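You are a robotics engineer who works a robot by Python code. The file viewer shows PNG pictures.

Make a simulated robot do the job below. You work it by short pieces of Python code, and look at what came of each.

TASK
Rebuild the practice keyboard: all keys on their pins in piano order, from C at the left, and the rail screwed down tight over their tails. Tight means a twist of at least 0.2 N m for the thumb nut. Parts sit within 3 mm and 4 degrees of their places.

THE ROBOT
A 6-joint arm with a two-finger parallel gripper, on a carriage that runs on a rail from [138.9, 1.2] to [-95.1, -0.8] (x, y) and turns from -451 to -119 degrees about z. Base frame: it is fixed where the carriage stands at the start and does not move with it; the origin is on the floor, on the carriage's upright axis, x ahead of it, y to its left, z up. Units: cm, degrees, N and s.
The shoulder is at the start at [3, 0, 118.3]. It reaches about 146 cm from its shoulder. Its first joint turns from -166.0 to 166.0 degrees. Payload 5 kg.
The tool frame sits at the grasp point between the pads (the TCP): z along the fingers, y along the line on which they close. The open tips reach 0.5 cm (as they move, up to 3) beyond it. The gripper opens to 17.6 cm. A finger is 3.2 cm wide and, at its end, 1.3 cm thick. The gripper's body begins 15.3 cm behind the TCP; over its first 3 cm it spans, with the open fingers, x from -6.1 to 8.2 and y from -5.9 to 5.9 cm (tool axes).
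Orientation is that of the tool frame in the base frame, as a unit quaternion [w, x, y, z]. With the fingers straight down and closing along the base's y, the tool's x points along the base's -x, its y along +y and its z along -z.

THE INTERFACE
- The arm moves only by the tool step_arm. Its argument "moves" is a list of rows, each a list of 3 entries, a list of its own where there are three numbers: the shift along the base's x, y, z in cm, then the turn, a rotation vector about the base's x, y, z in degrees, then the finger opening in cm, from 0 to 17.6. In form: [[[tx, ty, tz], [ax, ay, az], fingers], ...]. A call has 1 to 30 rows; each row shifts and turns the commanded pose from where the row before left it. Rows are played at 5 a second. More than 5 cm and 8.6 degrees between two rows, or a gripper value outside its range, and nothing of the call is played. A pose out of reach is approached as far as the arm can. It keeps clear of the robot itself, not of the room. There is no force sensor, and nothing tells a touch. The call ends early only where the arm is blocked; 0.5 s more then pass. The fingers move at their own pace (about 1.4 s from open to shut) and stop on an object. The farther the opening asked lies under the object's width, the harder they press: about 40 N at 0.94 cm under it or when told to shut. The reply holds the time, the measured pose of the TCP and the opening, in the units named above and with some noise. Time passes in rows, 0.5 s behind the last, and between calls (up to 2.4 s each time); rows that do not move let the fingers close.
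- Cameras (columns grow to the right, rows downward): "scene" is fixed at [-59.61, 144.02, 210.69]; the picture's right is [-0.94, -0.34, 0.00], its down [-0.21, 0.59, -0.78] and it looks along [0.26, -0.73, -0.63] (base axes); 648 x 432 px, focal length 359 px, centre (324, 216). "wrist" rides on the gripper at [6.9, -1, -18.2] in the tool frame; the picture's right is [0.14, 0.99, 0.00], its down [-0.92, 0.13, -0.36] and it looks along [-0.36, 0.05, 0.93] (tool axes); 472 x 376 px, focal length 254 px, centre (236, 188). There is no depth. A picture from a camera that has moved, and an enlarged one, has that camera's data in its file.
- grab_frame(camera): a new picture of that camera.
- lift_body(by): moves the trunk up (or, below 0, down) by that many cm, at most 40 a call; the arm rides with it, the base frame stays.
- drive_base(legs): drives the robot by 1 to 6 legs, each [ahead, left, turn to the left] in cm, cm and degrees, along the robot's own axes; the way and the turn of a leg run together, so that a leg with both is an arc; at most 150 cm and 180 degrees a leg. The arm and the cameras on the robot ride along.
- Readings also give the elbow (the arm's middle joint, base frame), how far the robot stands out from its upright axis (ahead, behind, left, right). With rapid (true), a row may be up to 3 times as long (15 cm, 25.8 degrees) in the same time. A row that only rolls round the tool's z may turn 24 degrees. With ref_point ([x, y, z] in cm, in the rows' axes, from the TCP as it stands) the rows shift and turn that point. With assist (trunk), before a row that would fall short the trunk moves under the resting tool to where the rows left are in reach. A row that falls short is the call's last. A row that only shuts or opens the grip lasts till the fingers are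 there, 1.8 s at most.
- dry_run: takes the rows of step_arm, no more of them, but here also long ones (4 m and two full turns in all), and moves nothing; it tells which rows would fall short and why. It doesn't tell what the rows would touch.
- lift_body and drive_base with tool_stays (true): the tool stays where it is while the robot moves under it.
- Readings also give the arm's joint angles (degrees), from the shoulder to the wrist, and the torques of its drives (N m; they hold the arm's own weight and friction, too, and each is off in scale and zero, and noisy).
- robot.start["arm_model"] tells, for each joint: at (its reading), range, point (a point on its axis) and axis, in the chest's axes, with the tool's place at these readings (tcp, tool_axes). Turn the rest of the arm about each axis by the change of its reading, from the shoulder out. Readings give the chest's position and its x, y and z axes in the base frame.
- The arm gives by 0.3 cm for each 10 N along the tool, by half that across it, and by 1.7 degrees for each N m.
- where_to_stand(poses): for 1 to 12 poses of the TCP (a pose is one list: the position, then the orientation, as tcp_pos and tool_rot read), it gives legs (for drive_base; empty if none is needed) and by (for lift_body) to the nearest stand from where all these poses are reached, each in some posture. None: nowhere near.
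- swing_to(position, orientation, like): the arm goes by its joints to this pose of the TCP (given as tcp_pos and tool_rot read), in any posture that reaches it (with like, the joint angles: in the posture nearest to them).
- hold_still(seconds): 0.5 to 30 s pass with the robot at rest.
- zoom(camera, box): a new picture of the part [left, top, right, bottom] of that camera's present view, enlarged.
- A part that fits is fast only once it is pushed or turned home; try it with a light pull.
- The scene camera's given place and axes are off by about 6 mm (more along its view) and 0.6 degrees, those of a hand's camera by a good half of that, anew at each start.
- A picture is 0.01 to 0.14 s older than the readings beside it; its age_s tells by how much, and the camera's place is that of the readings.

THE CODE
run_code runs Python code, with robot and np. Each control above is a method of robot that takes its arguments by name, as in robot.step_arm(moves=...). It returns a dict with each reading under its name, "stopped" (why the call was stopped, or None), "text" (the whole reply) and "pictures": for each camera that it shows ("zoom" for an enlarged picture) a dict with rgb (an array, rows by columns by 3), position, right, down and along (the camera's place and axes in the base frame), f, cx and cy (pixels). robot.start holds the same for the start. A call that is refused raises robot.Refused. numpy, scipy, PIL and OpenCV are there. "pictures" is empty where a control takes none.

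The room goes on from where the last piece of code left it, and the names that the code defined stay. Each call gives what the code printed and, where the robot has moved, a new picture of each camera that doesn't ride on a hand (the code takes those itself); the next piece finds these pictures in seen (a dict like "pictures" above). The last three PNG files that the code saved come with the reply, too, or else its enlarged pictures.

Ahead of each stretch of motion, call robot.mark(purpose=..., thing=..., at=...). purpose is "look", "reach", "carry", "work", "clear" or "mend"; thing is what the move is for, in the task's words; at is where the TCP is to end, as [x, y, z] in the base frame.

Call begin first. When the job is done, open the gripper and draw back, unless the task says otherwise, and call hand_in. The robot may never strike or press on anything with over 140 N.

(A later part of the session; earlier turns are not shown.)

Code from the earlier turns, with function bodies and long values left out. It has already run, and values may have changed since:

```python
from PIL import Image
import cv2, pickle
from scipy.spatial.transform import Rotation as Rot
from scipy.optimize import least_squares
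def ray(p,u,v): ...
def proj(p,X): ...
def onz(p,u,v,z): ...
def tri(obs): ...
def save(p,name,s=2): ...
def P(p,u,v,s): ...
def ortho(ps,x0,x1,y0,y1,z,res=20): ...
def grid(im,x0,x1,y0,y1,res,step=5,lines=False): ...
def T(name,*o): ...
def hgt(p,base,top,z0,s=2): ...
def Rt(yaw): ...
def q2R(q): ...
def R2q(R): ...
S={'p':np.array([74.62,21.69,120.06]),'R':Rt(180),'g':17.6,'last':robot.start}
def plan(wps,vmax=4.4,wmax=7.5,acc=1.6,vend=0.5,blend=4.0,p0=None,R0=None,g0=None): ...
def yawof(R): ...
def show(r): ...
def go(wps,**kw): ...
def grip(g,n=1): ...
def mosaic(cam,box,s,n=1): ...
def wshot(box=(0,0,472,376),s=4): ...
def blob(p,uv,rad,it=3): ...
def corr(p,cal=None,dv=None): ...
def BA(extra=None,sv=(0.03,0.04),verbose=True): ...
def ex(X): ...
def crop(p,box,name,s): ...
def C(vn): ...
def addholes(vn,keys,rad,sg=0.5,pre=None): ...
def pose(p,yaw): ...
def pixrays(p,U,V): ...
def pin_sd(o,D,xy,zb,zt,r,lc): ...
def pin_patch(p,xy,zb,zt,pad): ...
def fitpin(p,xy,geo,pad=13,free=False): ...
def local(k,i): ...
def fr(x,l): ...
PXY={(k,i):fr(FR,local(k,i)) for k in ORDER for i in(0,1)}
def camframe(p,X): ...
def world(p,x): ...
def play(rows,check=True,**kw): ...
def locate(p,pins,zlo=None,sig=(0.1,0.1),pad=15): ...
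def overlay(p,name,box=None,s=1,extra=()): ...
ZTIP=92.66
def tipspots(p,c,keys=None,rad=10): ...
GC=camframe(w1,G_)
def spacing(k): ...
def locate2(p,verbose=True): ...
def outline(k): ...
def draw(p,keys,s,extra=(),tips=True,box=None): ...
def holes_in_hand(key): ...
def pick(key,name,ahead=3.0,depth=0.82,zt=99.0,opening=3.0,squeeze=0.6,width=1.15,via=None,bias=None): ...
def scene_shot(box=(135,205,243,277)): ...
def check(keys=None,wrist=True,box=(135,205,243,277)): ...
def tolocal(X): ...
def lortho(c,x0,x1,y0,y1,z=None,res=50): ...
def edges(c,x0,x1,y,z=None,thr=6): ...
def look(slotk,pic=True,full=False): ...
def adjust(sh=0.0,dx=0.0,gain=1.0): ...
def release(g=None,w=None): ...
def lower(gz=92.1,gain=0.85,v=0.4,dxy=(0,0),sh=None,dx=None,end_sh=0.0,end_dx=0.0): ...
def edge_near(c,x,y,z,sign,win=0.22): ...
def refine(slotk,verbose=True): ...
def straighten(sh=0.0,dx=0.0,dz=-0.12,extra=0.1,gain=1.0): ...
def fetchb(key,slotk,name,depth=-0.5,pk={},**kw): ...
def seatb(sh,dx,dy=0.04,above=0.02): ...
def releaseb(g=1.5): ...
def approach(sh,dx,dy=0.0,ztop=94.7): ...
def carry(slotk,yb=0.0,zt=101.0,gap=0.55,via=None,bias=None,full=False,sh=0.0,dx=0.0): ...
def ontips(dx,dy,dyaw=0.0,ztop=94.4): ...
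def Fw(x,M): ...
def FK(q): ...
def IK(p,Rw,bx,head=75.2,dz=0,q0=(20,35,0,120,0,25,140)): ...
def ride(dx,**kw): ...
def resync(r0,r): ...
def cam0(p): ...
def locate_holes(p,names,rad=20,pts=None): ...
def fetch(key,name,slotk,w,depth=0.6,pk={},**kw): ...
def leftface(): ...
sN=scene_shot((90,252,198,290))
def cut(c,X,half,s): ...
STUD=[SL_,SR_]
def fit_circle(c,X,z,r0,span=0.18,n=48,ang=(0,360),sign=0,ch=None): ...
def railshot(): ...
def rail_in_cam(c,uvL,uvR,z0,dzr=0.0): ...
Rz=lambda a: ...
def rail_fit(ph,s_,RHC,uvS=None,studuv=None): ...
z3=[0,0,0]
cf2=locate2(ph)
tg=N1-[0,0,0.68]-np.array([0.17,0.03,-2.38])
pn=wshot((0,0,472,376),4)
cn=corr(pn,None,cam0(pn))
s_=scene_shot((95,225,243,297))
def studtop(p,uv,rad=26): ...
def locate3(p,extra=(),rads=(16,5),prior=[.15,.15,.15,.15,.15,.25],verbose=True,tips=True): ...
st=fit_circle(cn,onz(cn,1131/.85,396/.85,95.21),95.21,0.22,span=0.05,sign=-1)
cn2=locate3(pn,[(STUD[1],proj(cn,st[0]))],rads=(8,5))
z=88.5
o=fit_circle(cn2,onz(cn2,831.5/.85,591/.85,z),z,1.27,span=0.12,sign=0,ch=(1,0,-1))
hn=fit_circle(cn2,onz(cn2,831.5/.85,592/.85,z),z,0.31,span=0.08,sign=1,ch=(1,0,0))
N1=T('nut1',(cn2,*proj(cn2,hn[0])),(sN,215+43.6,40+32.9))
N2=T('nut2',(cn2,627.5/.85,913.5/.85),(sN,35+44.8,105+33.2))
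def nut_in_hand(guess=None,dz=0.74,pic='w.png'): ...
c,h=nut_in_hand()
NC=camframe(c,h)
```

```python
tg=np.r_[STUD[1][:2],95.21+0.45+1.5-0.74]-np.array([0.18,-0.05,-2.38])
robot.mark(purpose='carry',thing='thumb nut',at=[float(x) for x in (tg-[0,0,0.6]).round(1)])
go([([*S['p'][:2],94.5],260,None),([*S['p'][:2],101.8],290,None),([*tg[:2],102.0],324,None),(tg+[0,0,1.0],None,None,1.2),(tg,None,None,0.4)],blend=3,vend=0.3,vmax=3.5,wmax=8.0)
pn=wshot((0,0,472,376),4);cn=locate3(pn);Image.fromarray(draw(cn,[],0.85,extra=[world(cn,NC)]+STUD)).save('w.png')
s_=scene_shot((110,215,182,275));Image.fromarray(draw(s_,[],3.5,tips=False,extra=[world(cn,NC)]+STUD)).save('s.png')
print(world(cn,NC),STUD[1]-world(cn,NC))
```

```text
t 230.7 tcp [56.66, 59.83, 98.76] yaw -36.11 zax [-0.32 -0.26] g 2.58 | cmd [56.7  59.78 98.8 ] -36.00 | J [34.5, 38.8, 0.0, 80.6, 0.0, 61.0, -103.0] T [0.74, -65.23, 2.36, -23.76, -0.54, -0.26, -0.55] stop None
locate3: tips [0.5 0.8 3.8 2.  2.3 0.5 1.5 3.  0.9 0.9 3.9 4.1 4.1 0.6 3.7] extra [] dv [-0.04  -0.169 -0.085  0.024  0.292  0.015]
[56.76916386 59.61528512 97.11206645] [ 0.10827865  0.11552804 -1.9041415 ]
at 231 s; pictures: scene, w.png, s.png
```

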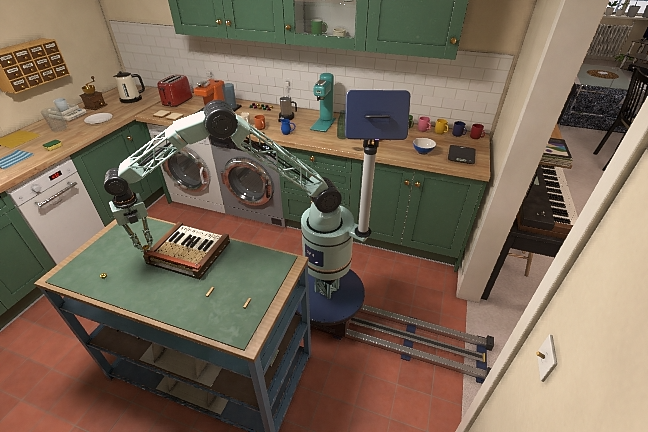

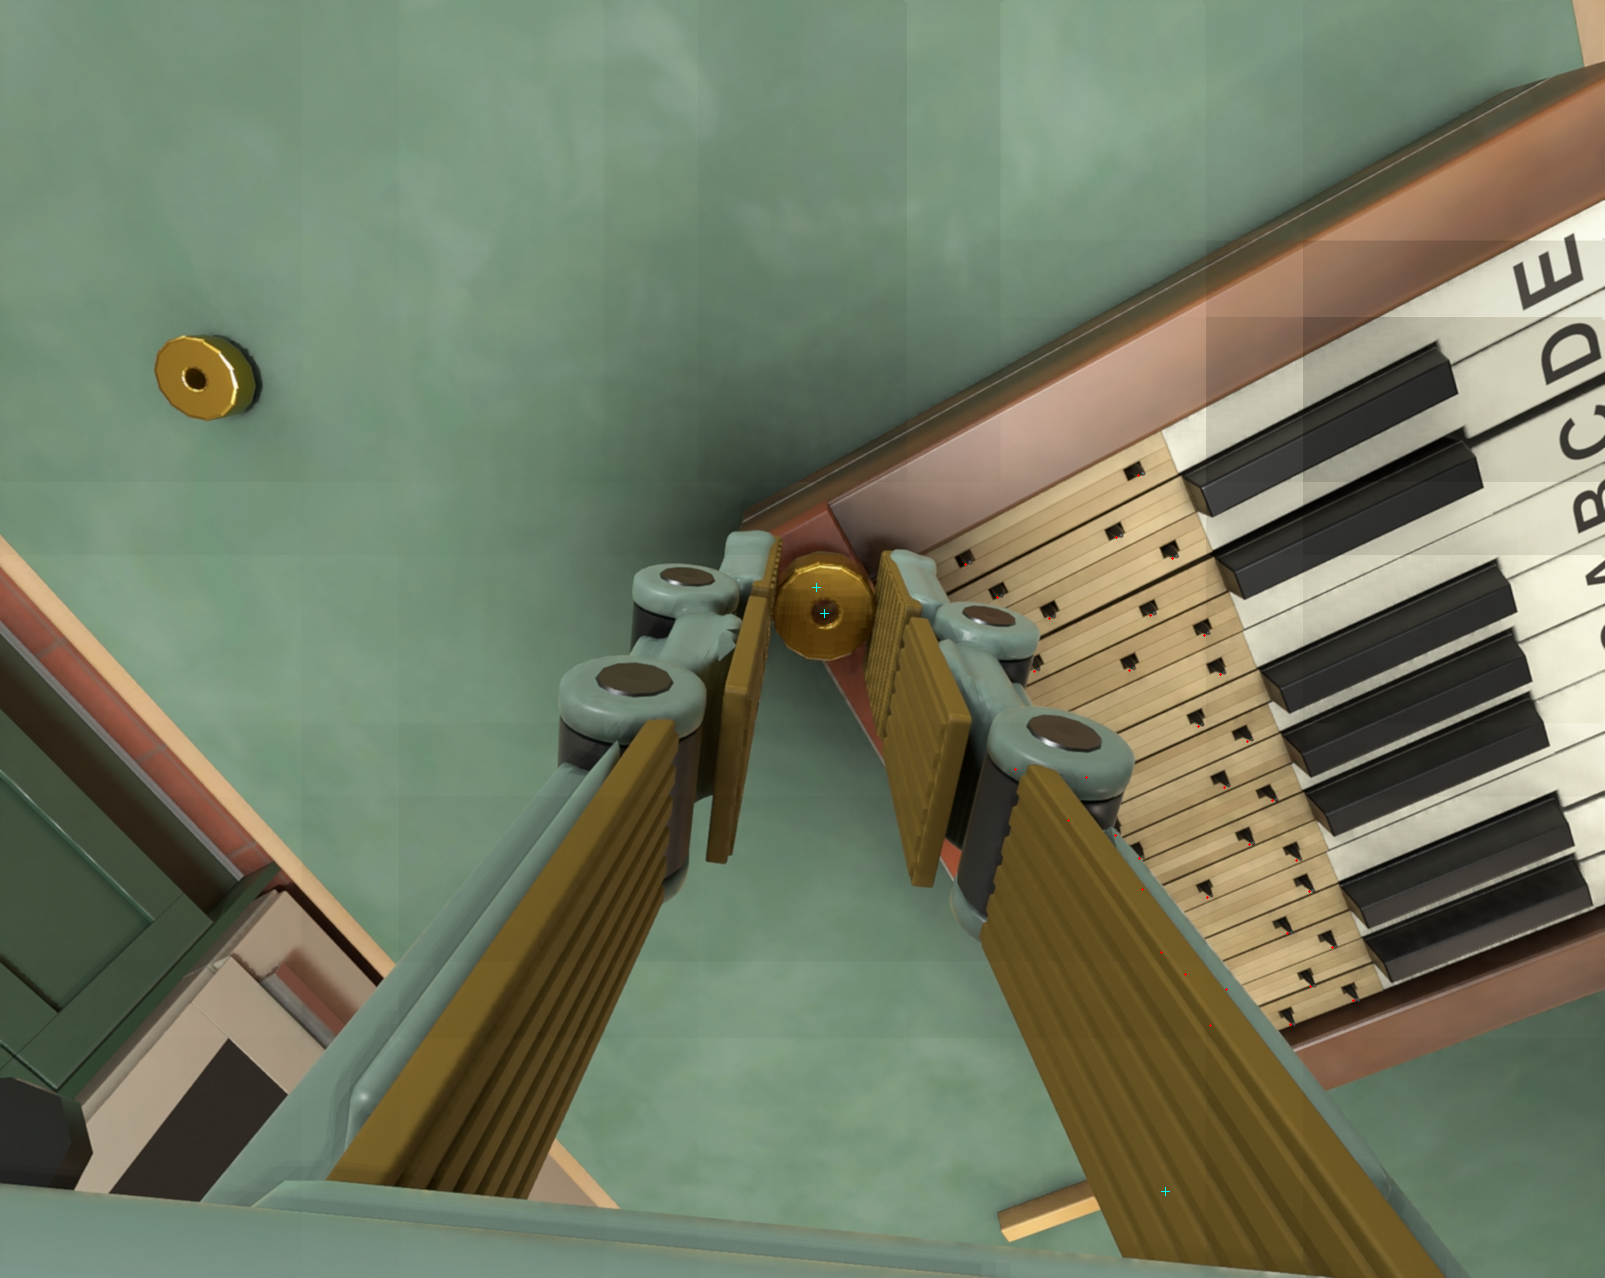

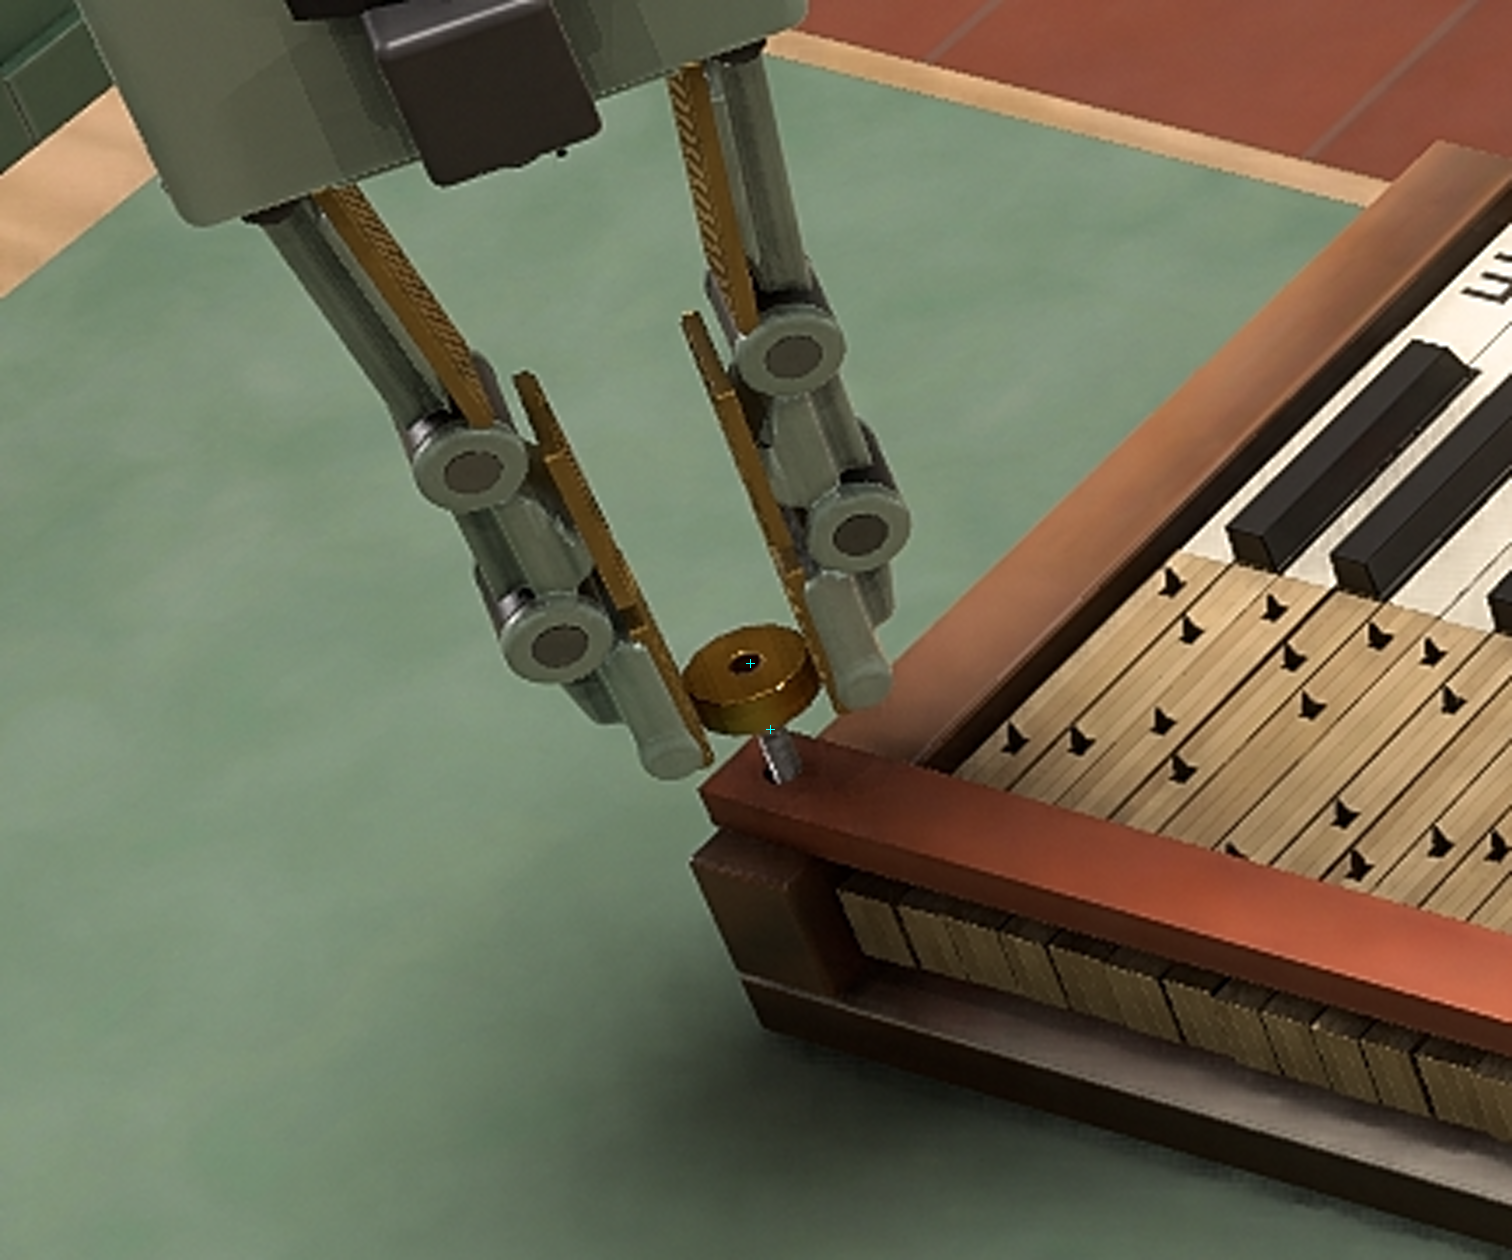

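```python
def lo2(c,x0,x1,y0,y1,z,res=60): return lortho(c,x0,x1,y0,y1,z,res)
A_=lo2(cn2,19,28,3,12,93.99,80);B_=lo2(cn,19,28,3,12,93.99,80)
A2=lo2(cn2,17,26,-1,8,92.04,80);B2=lo2(cn,17,26,-1,8,92.04,80)
Image.fromarray(np.vstack([np.hstack([A_,B_]),np.hstack([A2,B2])])).save('a.png')
hs=fit_circle(s_,onz(s_,745/3.5,663/3.5,97.1),97.1,0.33,span=0.15,sign=1,ch=(1,0,0));print(hs)
os_=fit_circle(s_,hs[0],97.1,1.27,span=0.15,sign=0,ch=(1,-1,0));print(os_)
print(fit_circle(cn,world(cn,NC),world(cn,NC)[2],0.33,span=0.1,sign=1,ch=(1,0,0)))
print(fit_circle(cn,onz(cn,195.5/.85,378/.85,88.69),88.69,0.33,span=0.1,sign=1,ch=(1,0,0)),N2)
print(tri([(cn,*proj(cn,world(cn,NC))),(s_,*proj(s_,hs[0]))]))
```

```text
(array([56.88901413, 59.68085599, 97.1       ]), np.float64(0.2924609147215327), 0.014874641965107627)
(array([56.82281951, 59.65311476, 97.1       ]), np.float64(1.200901637433453), 0.0231771604318195)
(array([56.81015177, 59.58372381, 97.11206645]), np.float64(0.3565677529882048), 0.016400337797255665)
(array([70.34161729, 74.51844684, 88.69      ]), np.float64(0.32264009313719627), 0.006948799776448522) [70.39014688 74.66848219 88.6925953 ]
(array([56.81429194, 59.66054689, 97.14443439]), [0.06, 0.06])
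at 231 s; pictures: a.png
```

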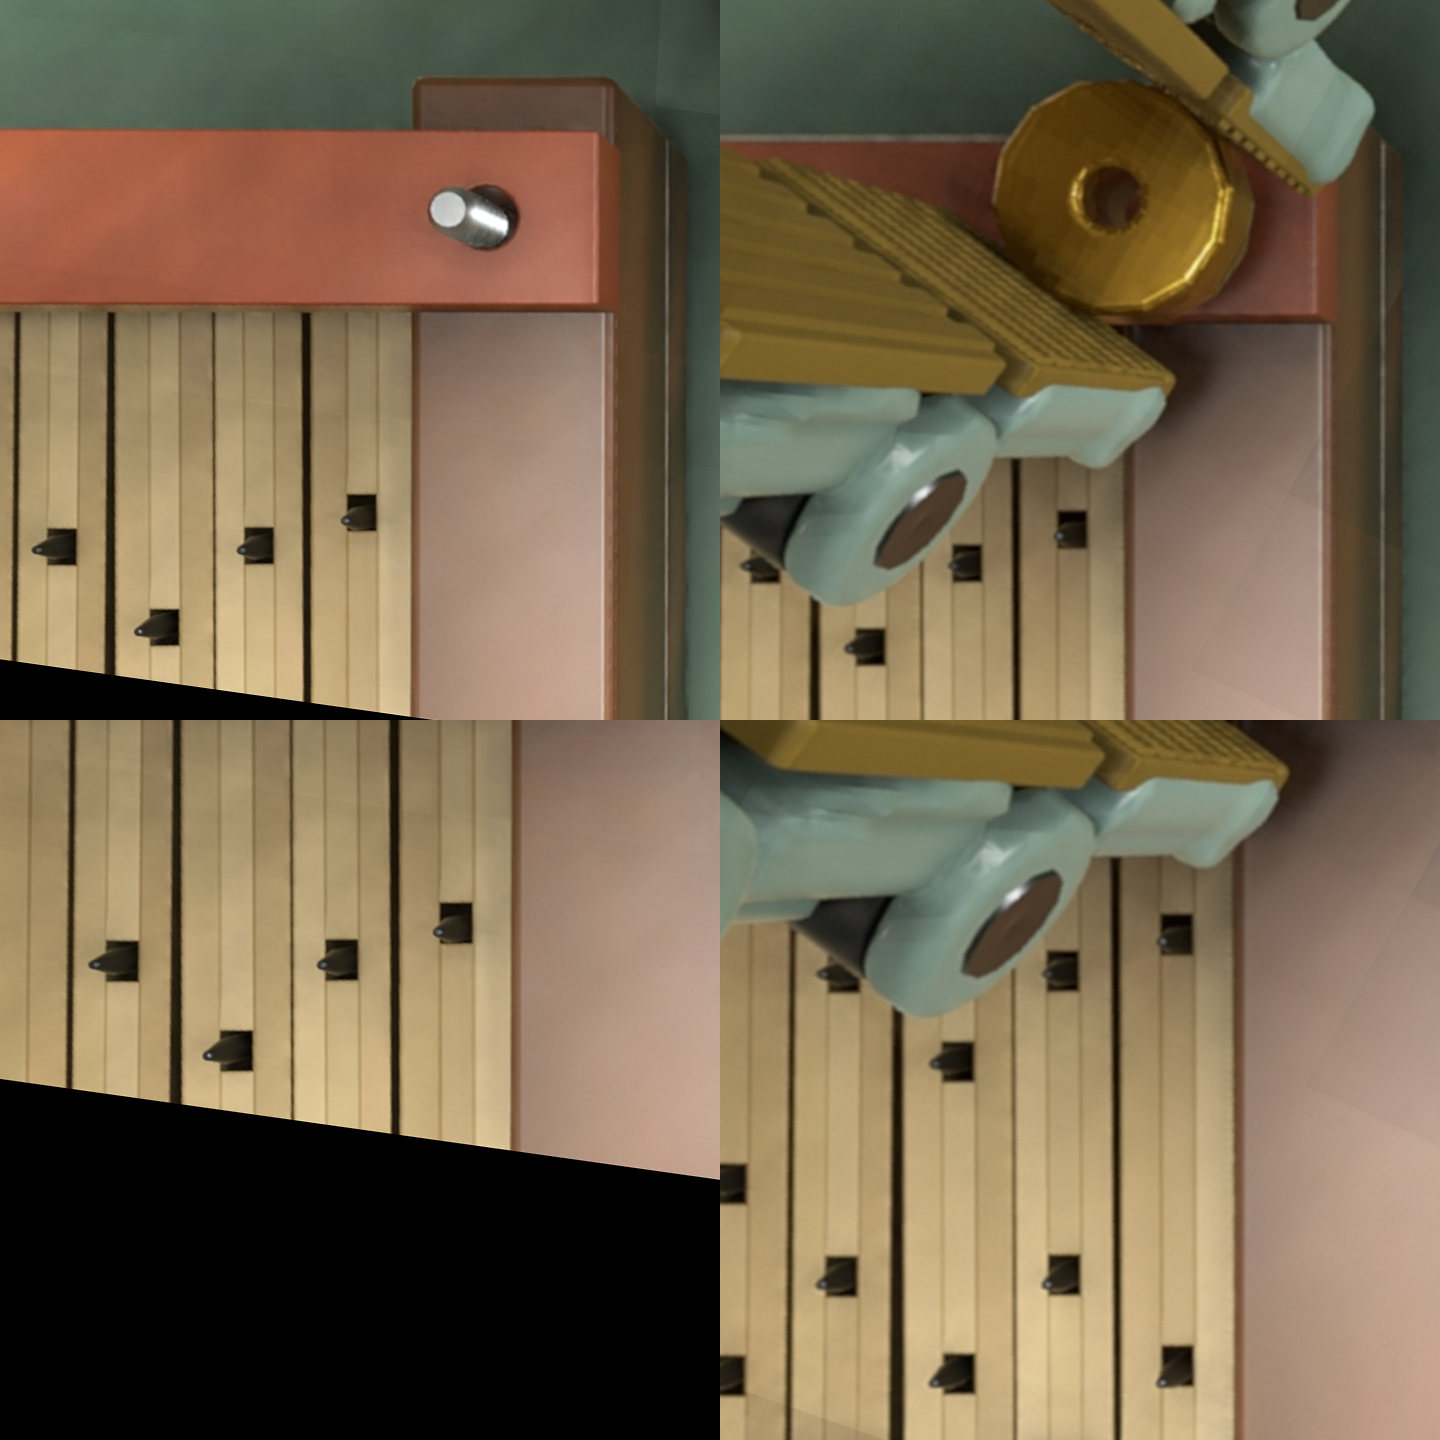

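```python
g=S['g']
play([[[0.03,-0.02,-0.15],z3,g],[[0,0,-0.2],z3,g],[[0,0,-0.2],z3,g],[[0,0,-0.15],z3,g]])
def nutz(s_,i,z0,r=0.3):
    """height of the nut's top from the scene camera, the nut being on stud i"""
    hs=fit_circle(s_,STUD[i],z0,r,span=0.2,sign=1,ch=(1,0,0));uv=proj(s_,hs[0])
    zs=np.arange(94,99,0.005);d=np.linalg.norm(proj(s_,np.c_[np.tile(STUD[i][:2],(len(zs),1)),zs])-uv,axis=1)
    return round(zs[d.argmin()],3),round(d.min(),2)
s_=scene_shot((120,225,174,261));save(s_,'s.png',4.5);print(nutz(s_,1,96.45))
c,h=nut_in_hand()
```

```text
t 231.9 tcp [56.57, 59.83, 98.03] yaw -36.11 zax [-0.32 -0.26] g 2.58 | cmd [56.73 59.76 98.1 ] -36.00 | J [34.6, 39.1, 0.0, 80.9, 0.1, 60.5, -103.0] T [0.71, -66.35, 1.13, -24.35, -0.75, -0.34, -0.17] stop None
(np.float64(96.515), np.float64(0.81))
hole [56.739 59.772 96.463] r 0.330 outer [56.728 59.77  96.463] r 1.260 in tool axes [ 0.01   0.009 -0.74 ]
at 232 s; pictures: scene, s.png, w.png
```

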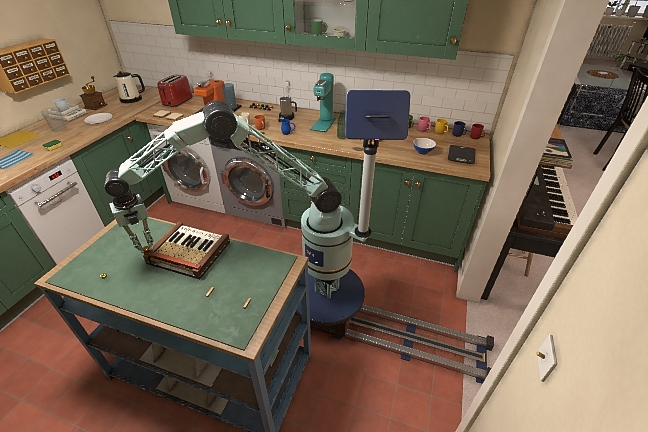

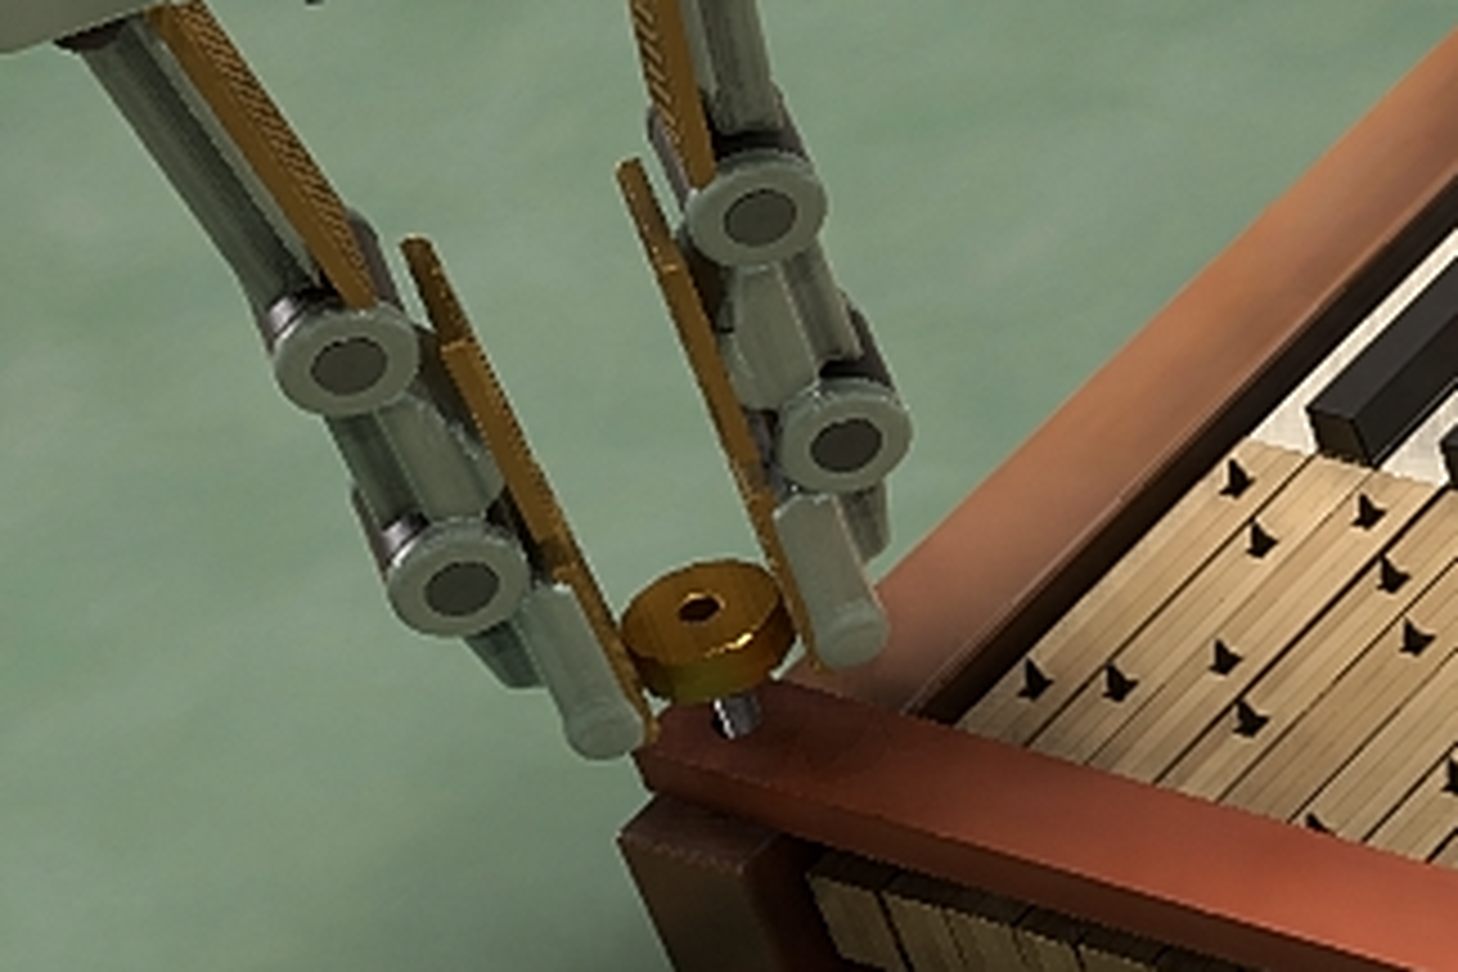

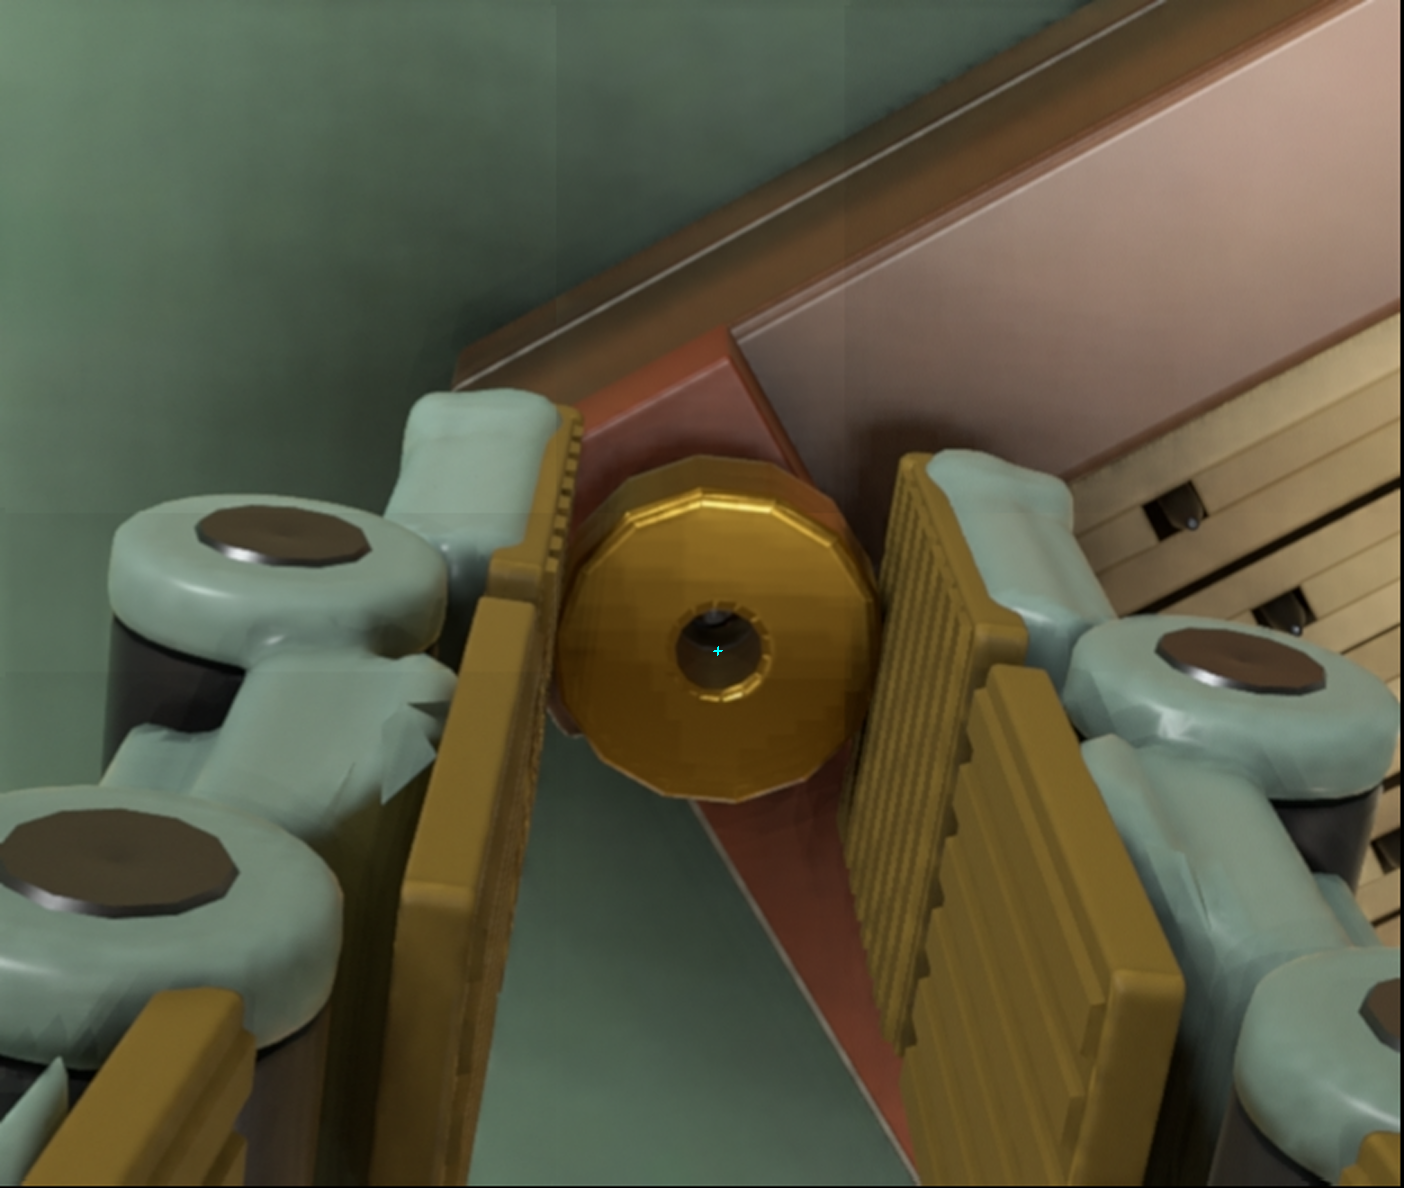

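```python
print(onz(s_,*proj(s_,fit_circle(s_,STUD[1],96.45,0.3,span=0.2,sign=1,ch=(1,0,0))[0]),96.45))
play([[[0.03,0.0,-0.15],z3,g],[[0,0,-0.15],z3,g],[[0,0,-0.15],z3,g]])
s_=scene_shot((120,225,174,261));save(s_,'s.png',4.5);print(nutz(s_,1,96.1))
c,h=nut_in_hand()
```

```text
[56.91706555 59.63373292 96.45      ]
t 232.9 tcp [56.66, 59.93, 97.63] yaw -36.11 zax [-0.43 -0.22] g 2.58 | cmd [56.76 59.76 97.65] -36.00 | J [34.6, 39.3, 0.0, 81.0, 0.1, 60.1, -103.0] T [1.2, -65.79, 1.14, -24.03, -0.58, -0.66, -0.42] stop None
(np.float64(96.095), np.float64(0.03))
hole [56.818 59.883 96.056] r 0.331 outer [56.809 59.875 96.056] r 1.265 in tool axes [ 0.008  0.01  -0.74 ]
at 233 s; pictures: scene, s.png, w.png
```

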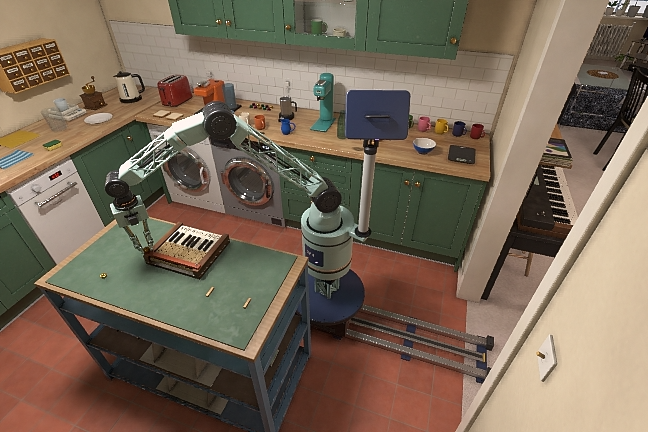

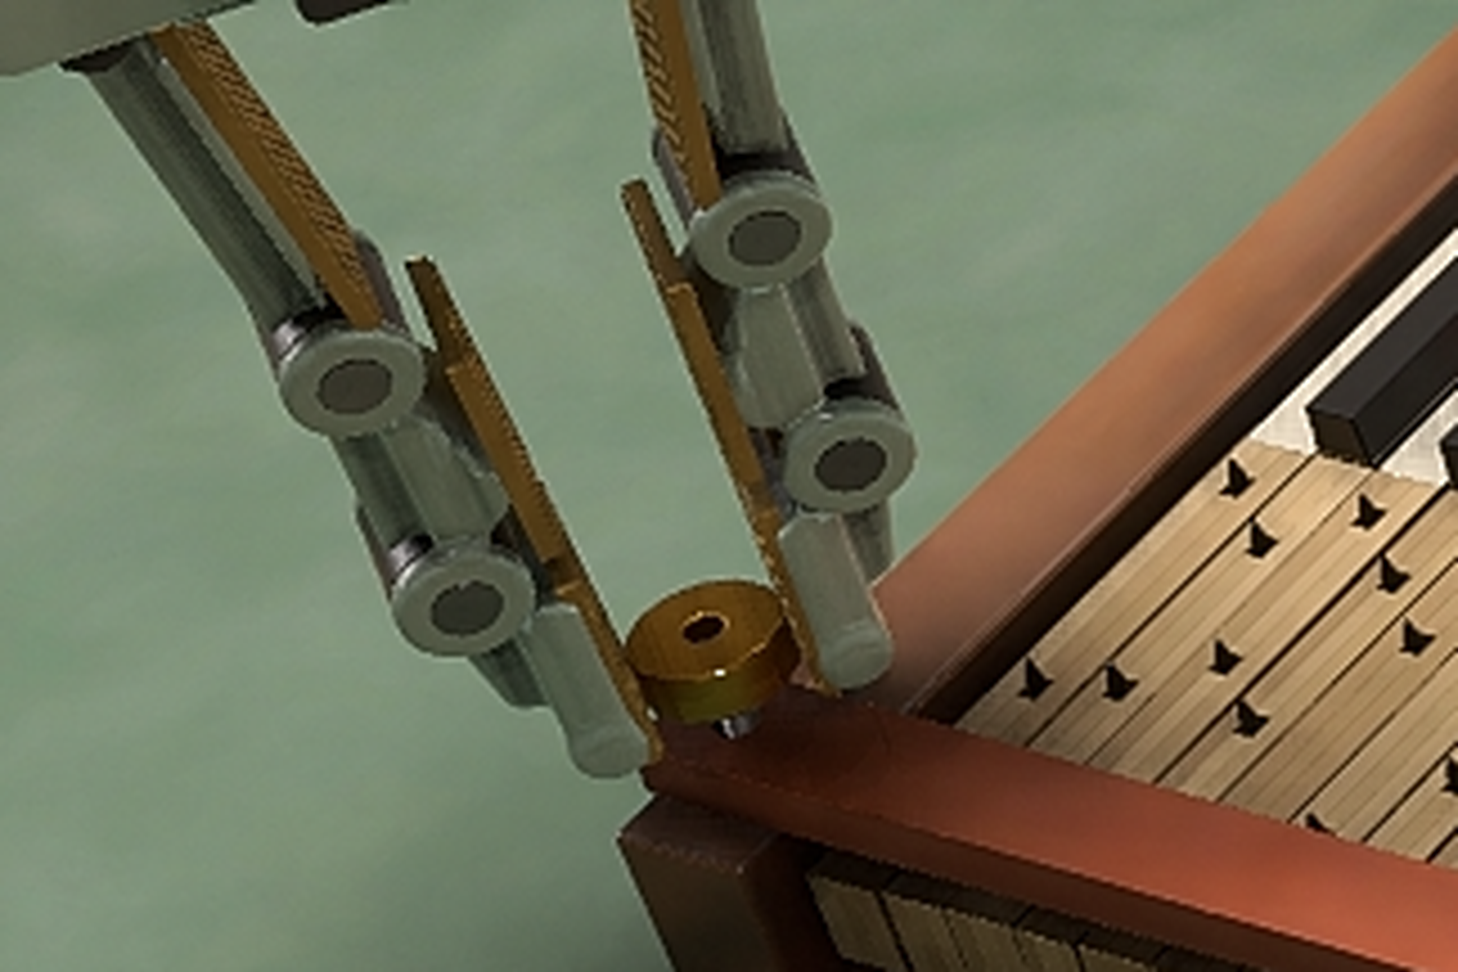

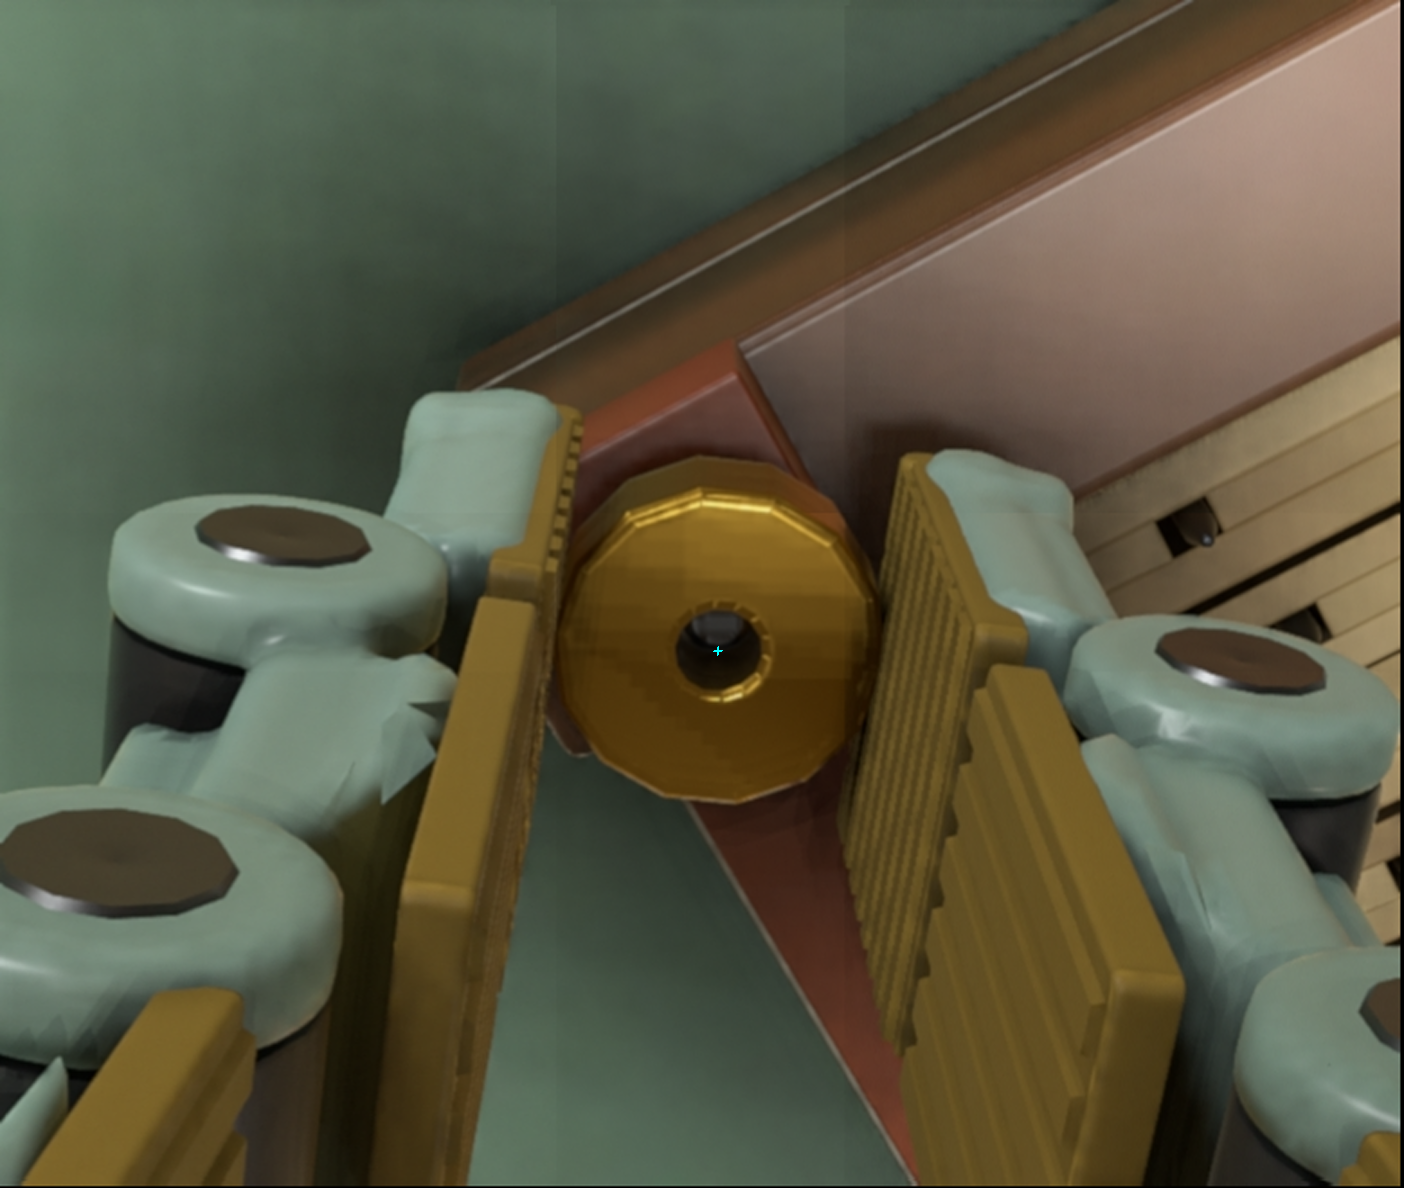

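```python
play([[[0,0,-0.12],z3,g],[[0,0,-0.12],z3,g]])
s_=scene_shot((120,225,174,261));save(s_,'s.png',4.5);print(nutz(s_,1,95.9))
c,h=nut_in_hand()
```

```text
t 233.4 tcp [56.6, 59.86, 97.38] yaw -36.11 zax [-0.43 -0.22] g 2.58 | cmd [56.76 59.76 97.41] -36.00 | J [34.6, 39.4, 0.0, 81.0, 0.1, 60.1, -103.1] T [0.52, -63.78, 2.11, -23.05, -0.83, -0.91, -0.28] stop None
(np.float64(95.93), np.float64(0.39))
hole [56.758 59.804 95.852] r 0.330 outer [56.757 59.803 95.852] r 1.269 in tool axes [-0.002  0.008 -0.74 ]
at 233 s; pictures: scene, s.png, w.png
```

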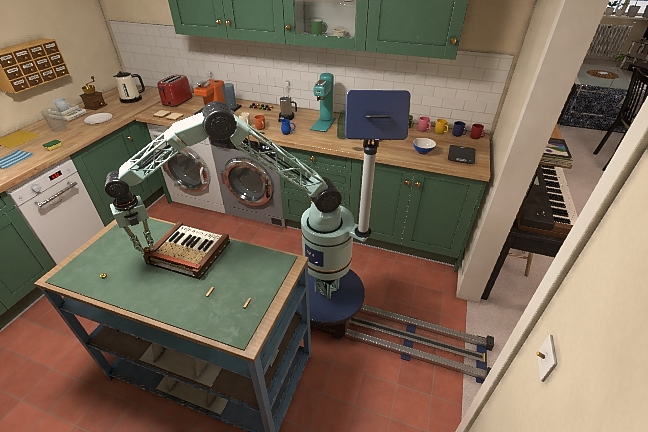

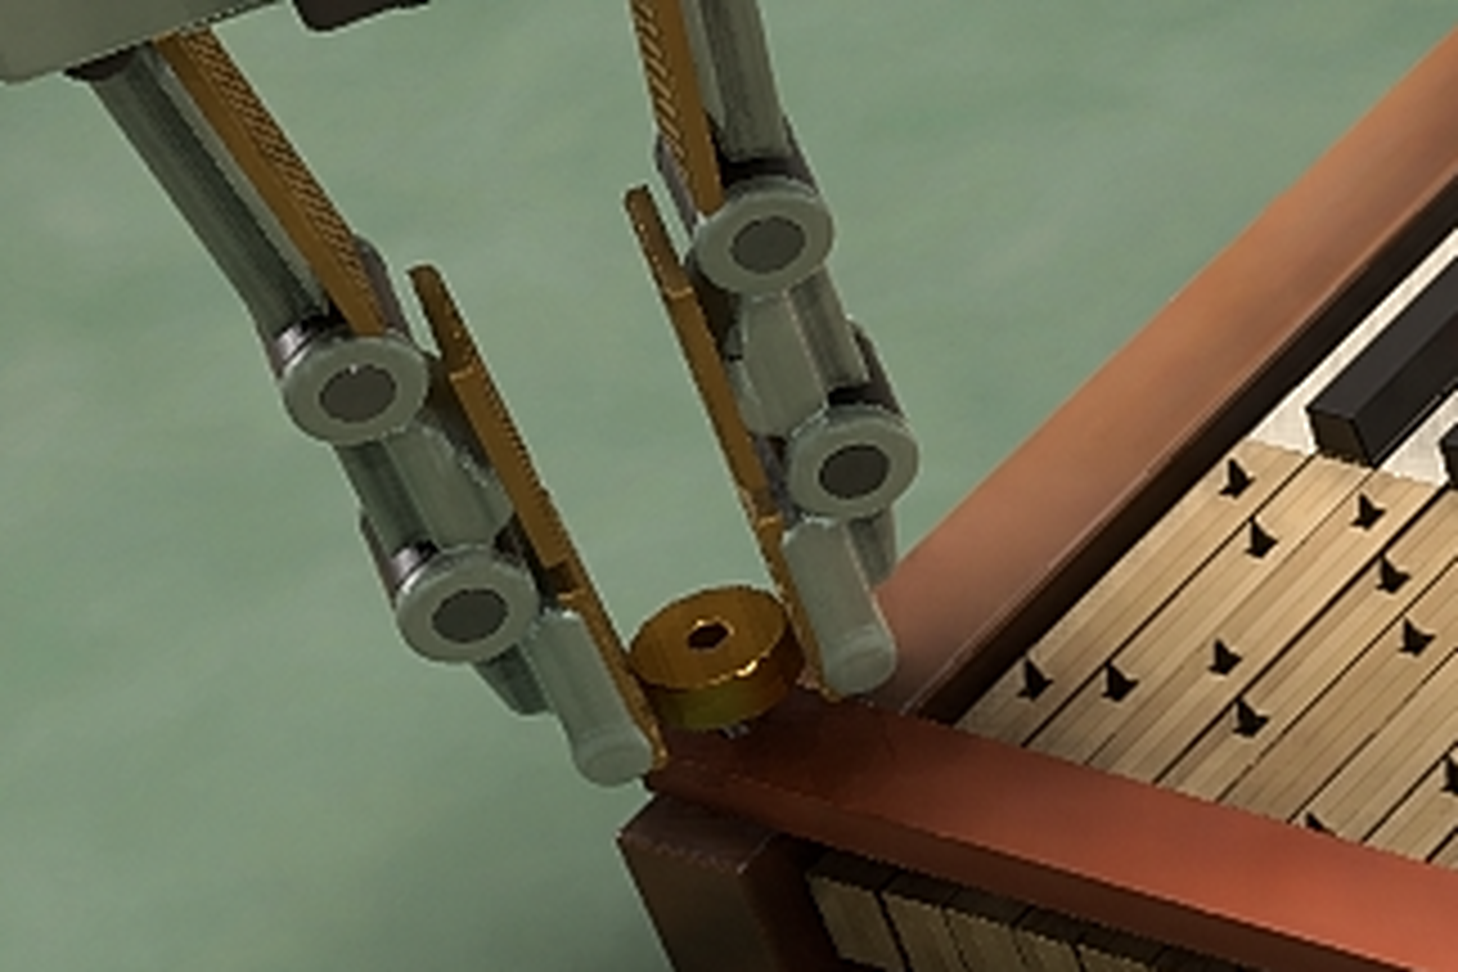

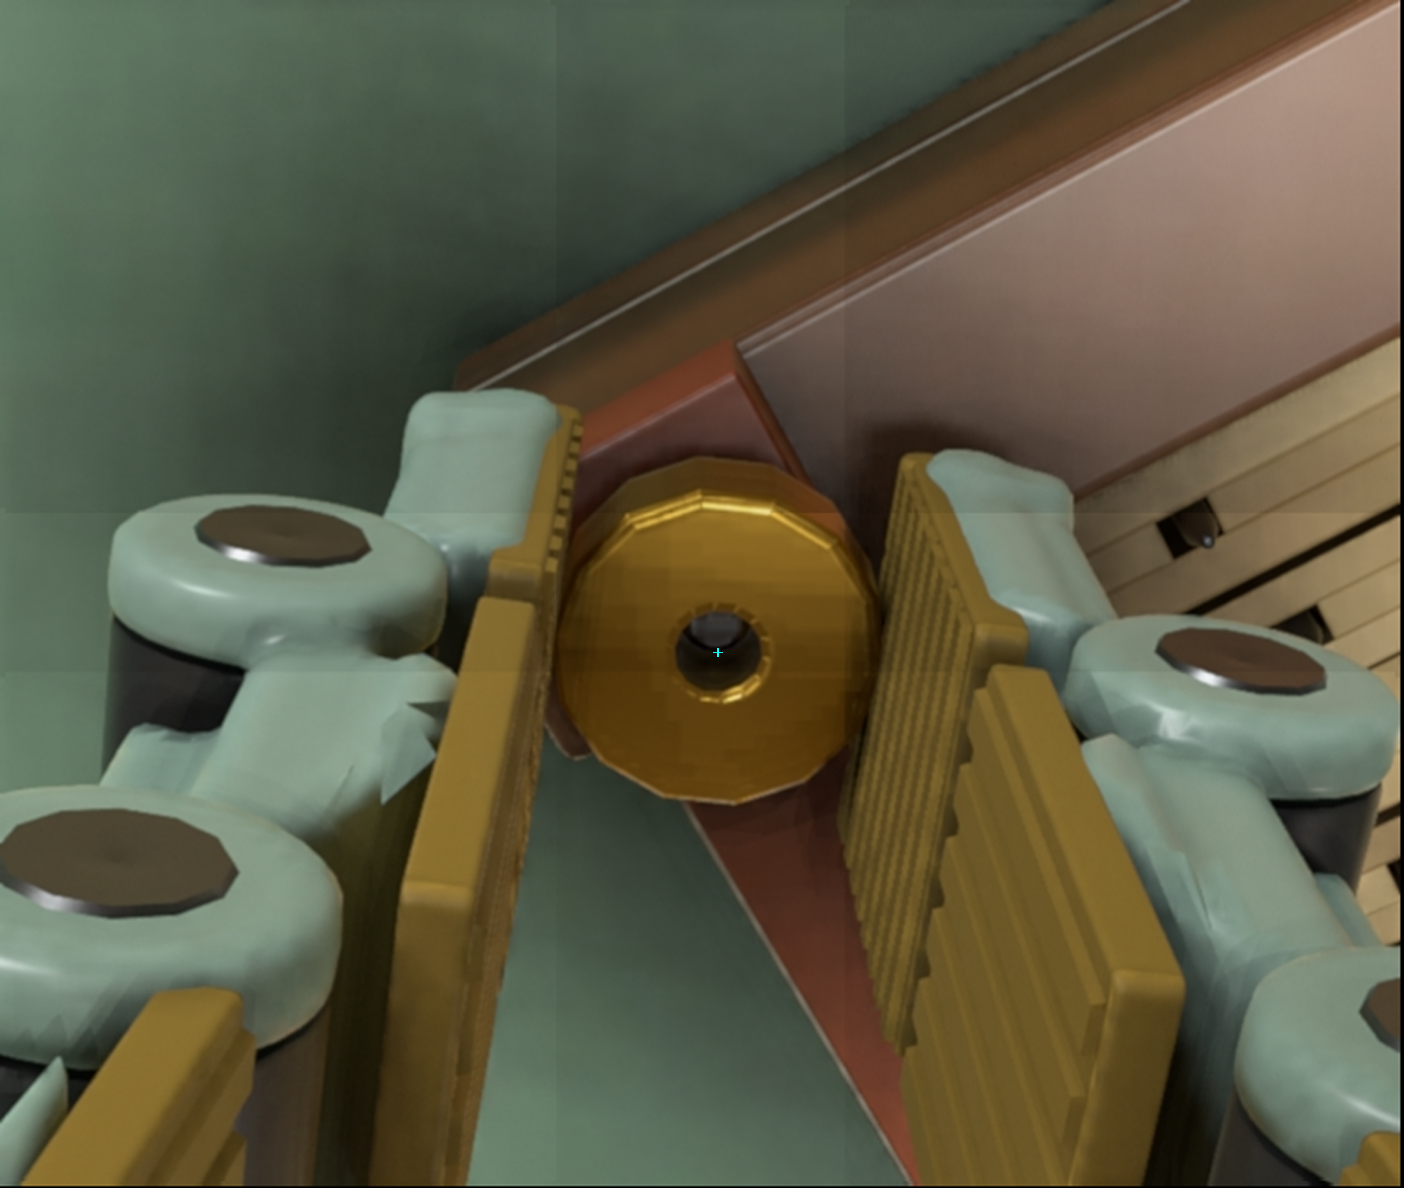

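```python
def roll(total,g,step=23.5,ease=True):
    a=abs(total);sg=np.sign(total)
    if a<=20: w=np.ones(max(1,int(np.ceil(a/6))))
    else:
        n=int(np.ceil(a/step+1.0));w=np.ones(n);w[0]=w[-1]=0.5
    w=w/w.sum()*a
    return [[z3,[0,0,float(sg*x)],float(g)] for x in w]
r0=robot.grab_frame(camera='scene');print([k for k in r0],r0['text'][:300])
robot.mark(purpose='work',thing='thumb nut',at=[float(x) for x in S['p'].round(1)])
play([[[0,0,-0.08],z3,g]]+roll(-264,g))
s_=scene_shot((120,225,174,261));save(s_,'s.png',4.5)
c,h=nut_in_hand()
```

```text
['stopped', 'text', 'taken', 'pictures'] taken
t 237.2 tcp [56.53, 59.78, 97.43] yaw 59.59 zax [ 0.17 -0.3 ] g 2.58 | cmd [56.76 59.76 97.33] 60.00 | J [34.5, 39.2, 0.0, 81.6, -0.4, 59.2, 161.5] T [0.52, -63.08, 0.64, -22.57, -0.72, -1.95, -0.37] stop None
hole [56.773 59.734 95.878] r 0.329 outer [56.773 59.76  95.878] r 1.275 in tool axes [-0.027  0.013 -0.74 ]
at 237 s; pictures: scene, s.png, w.png
```

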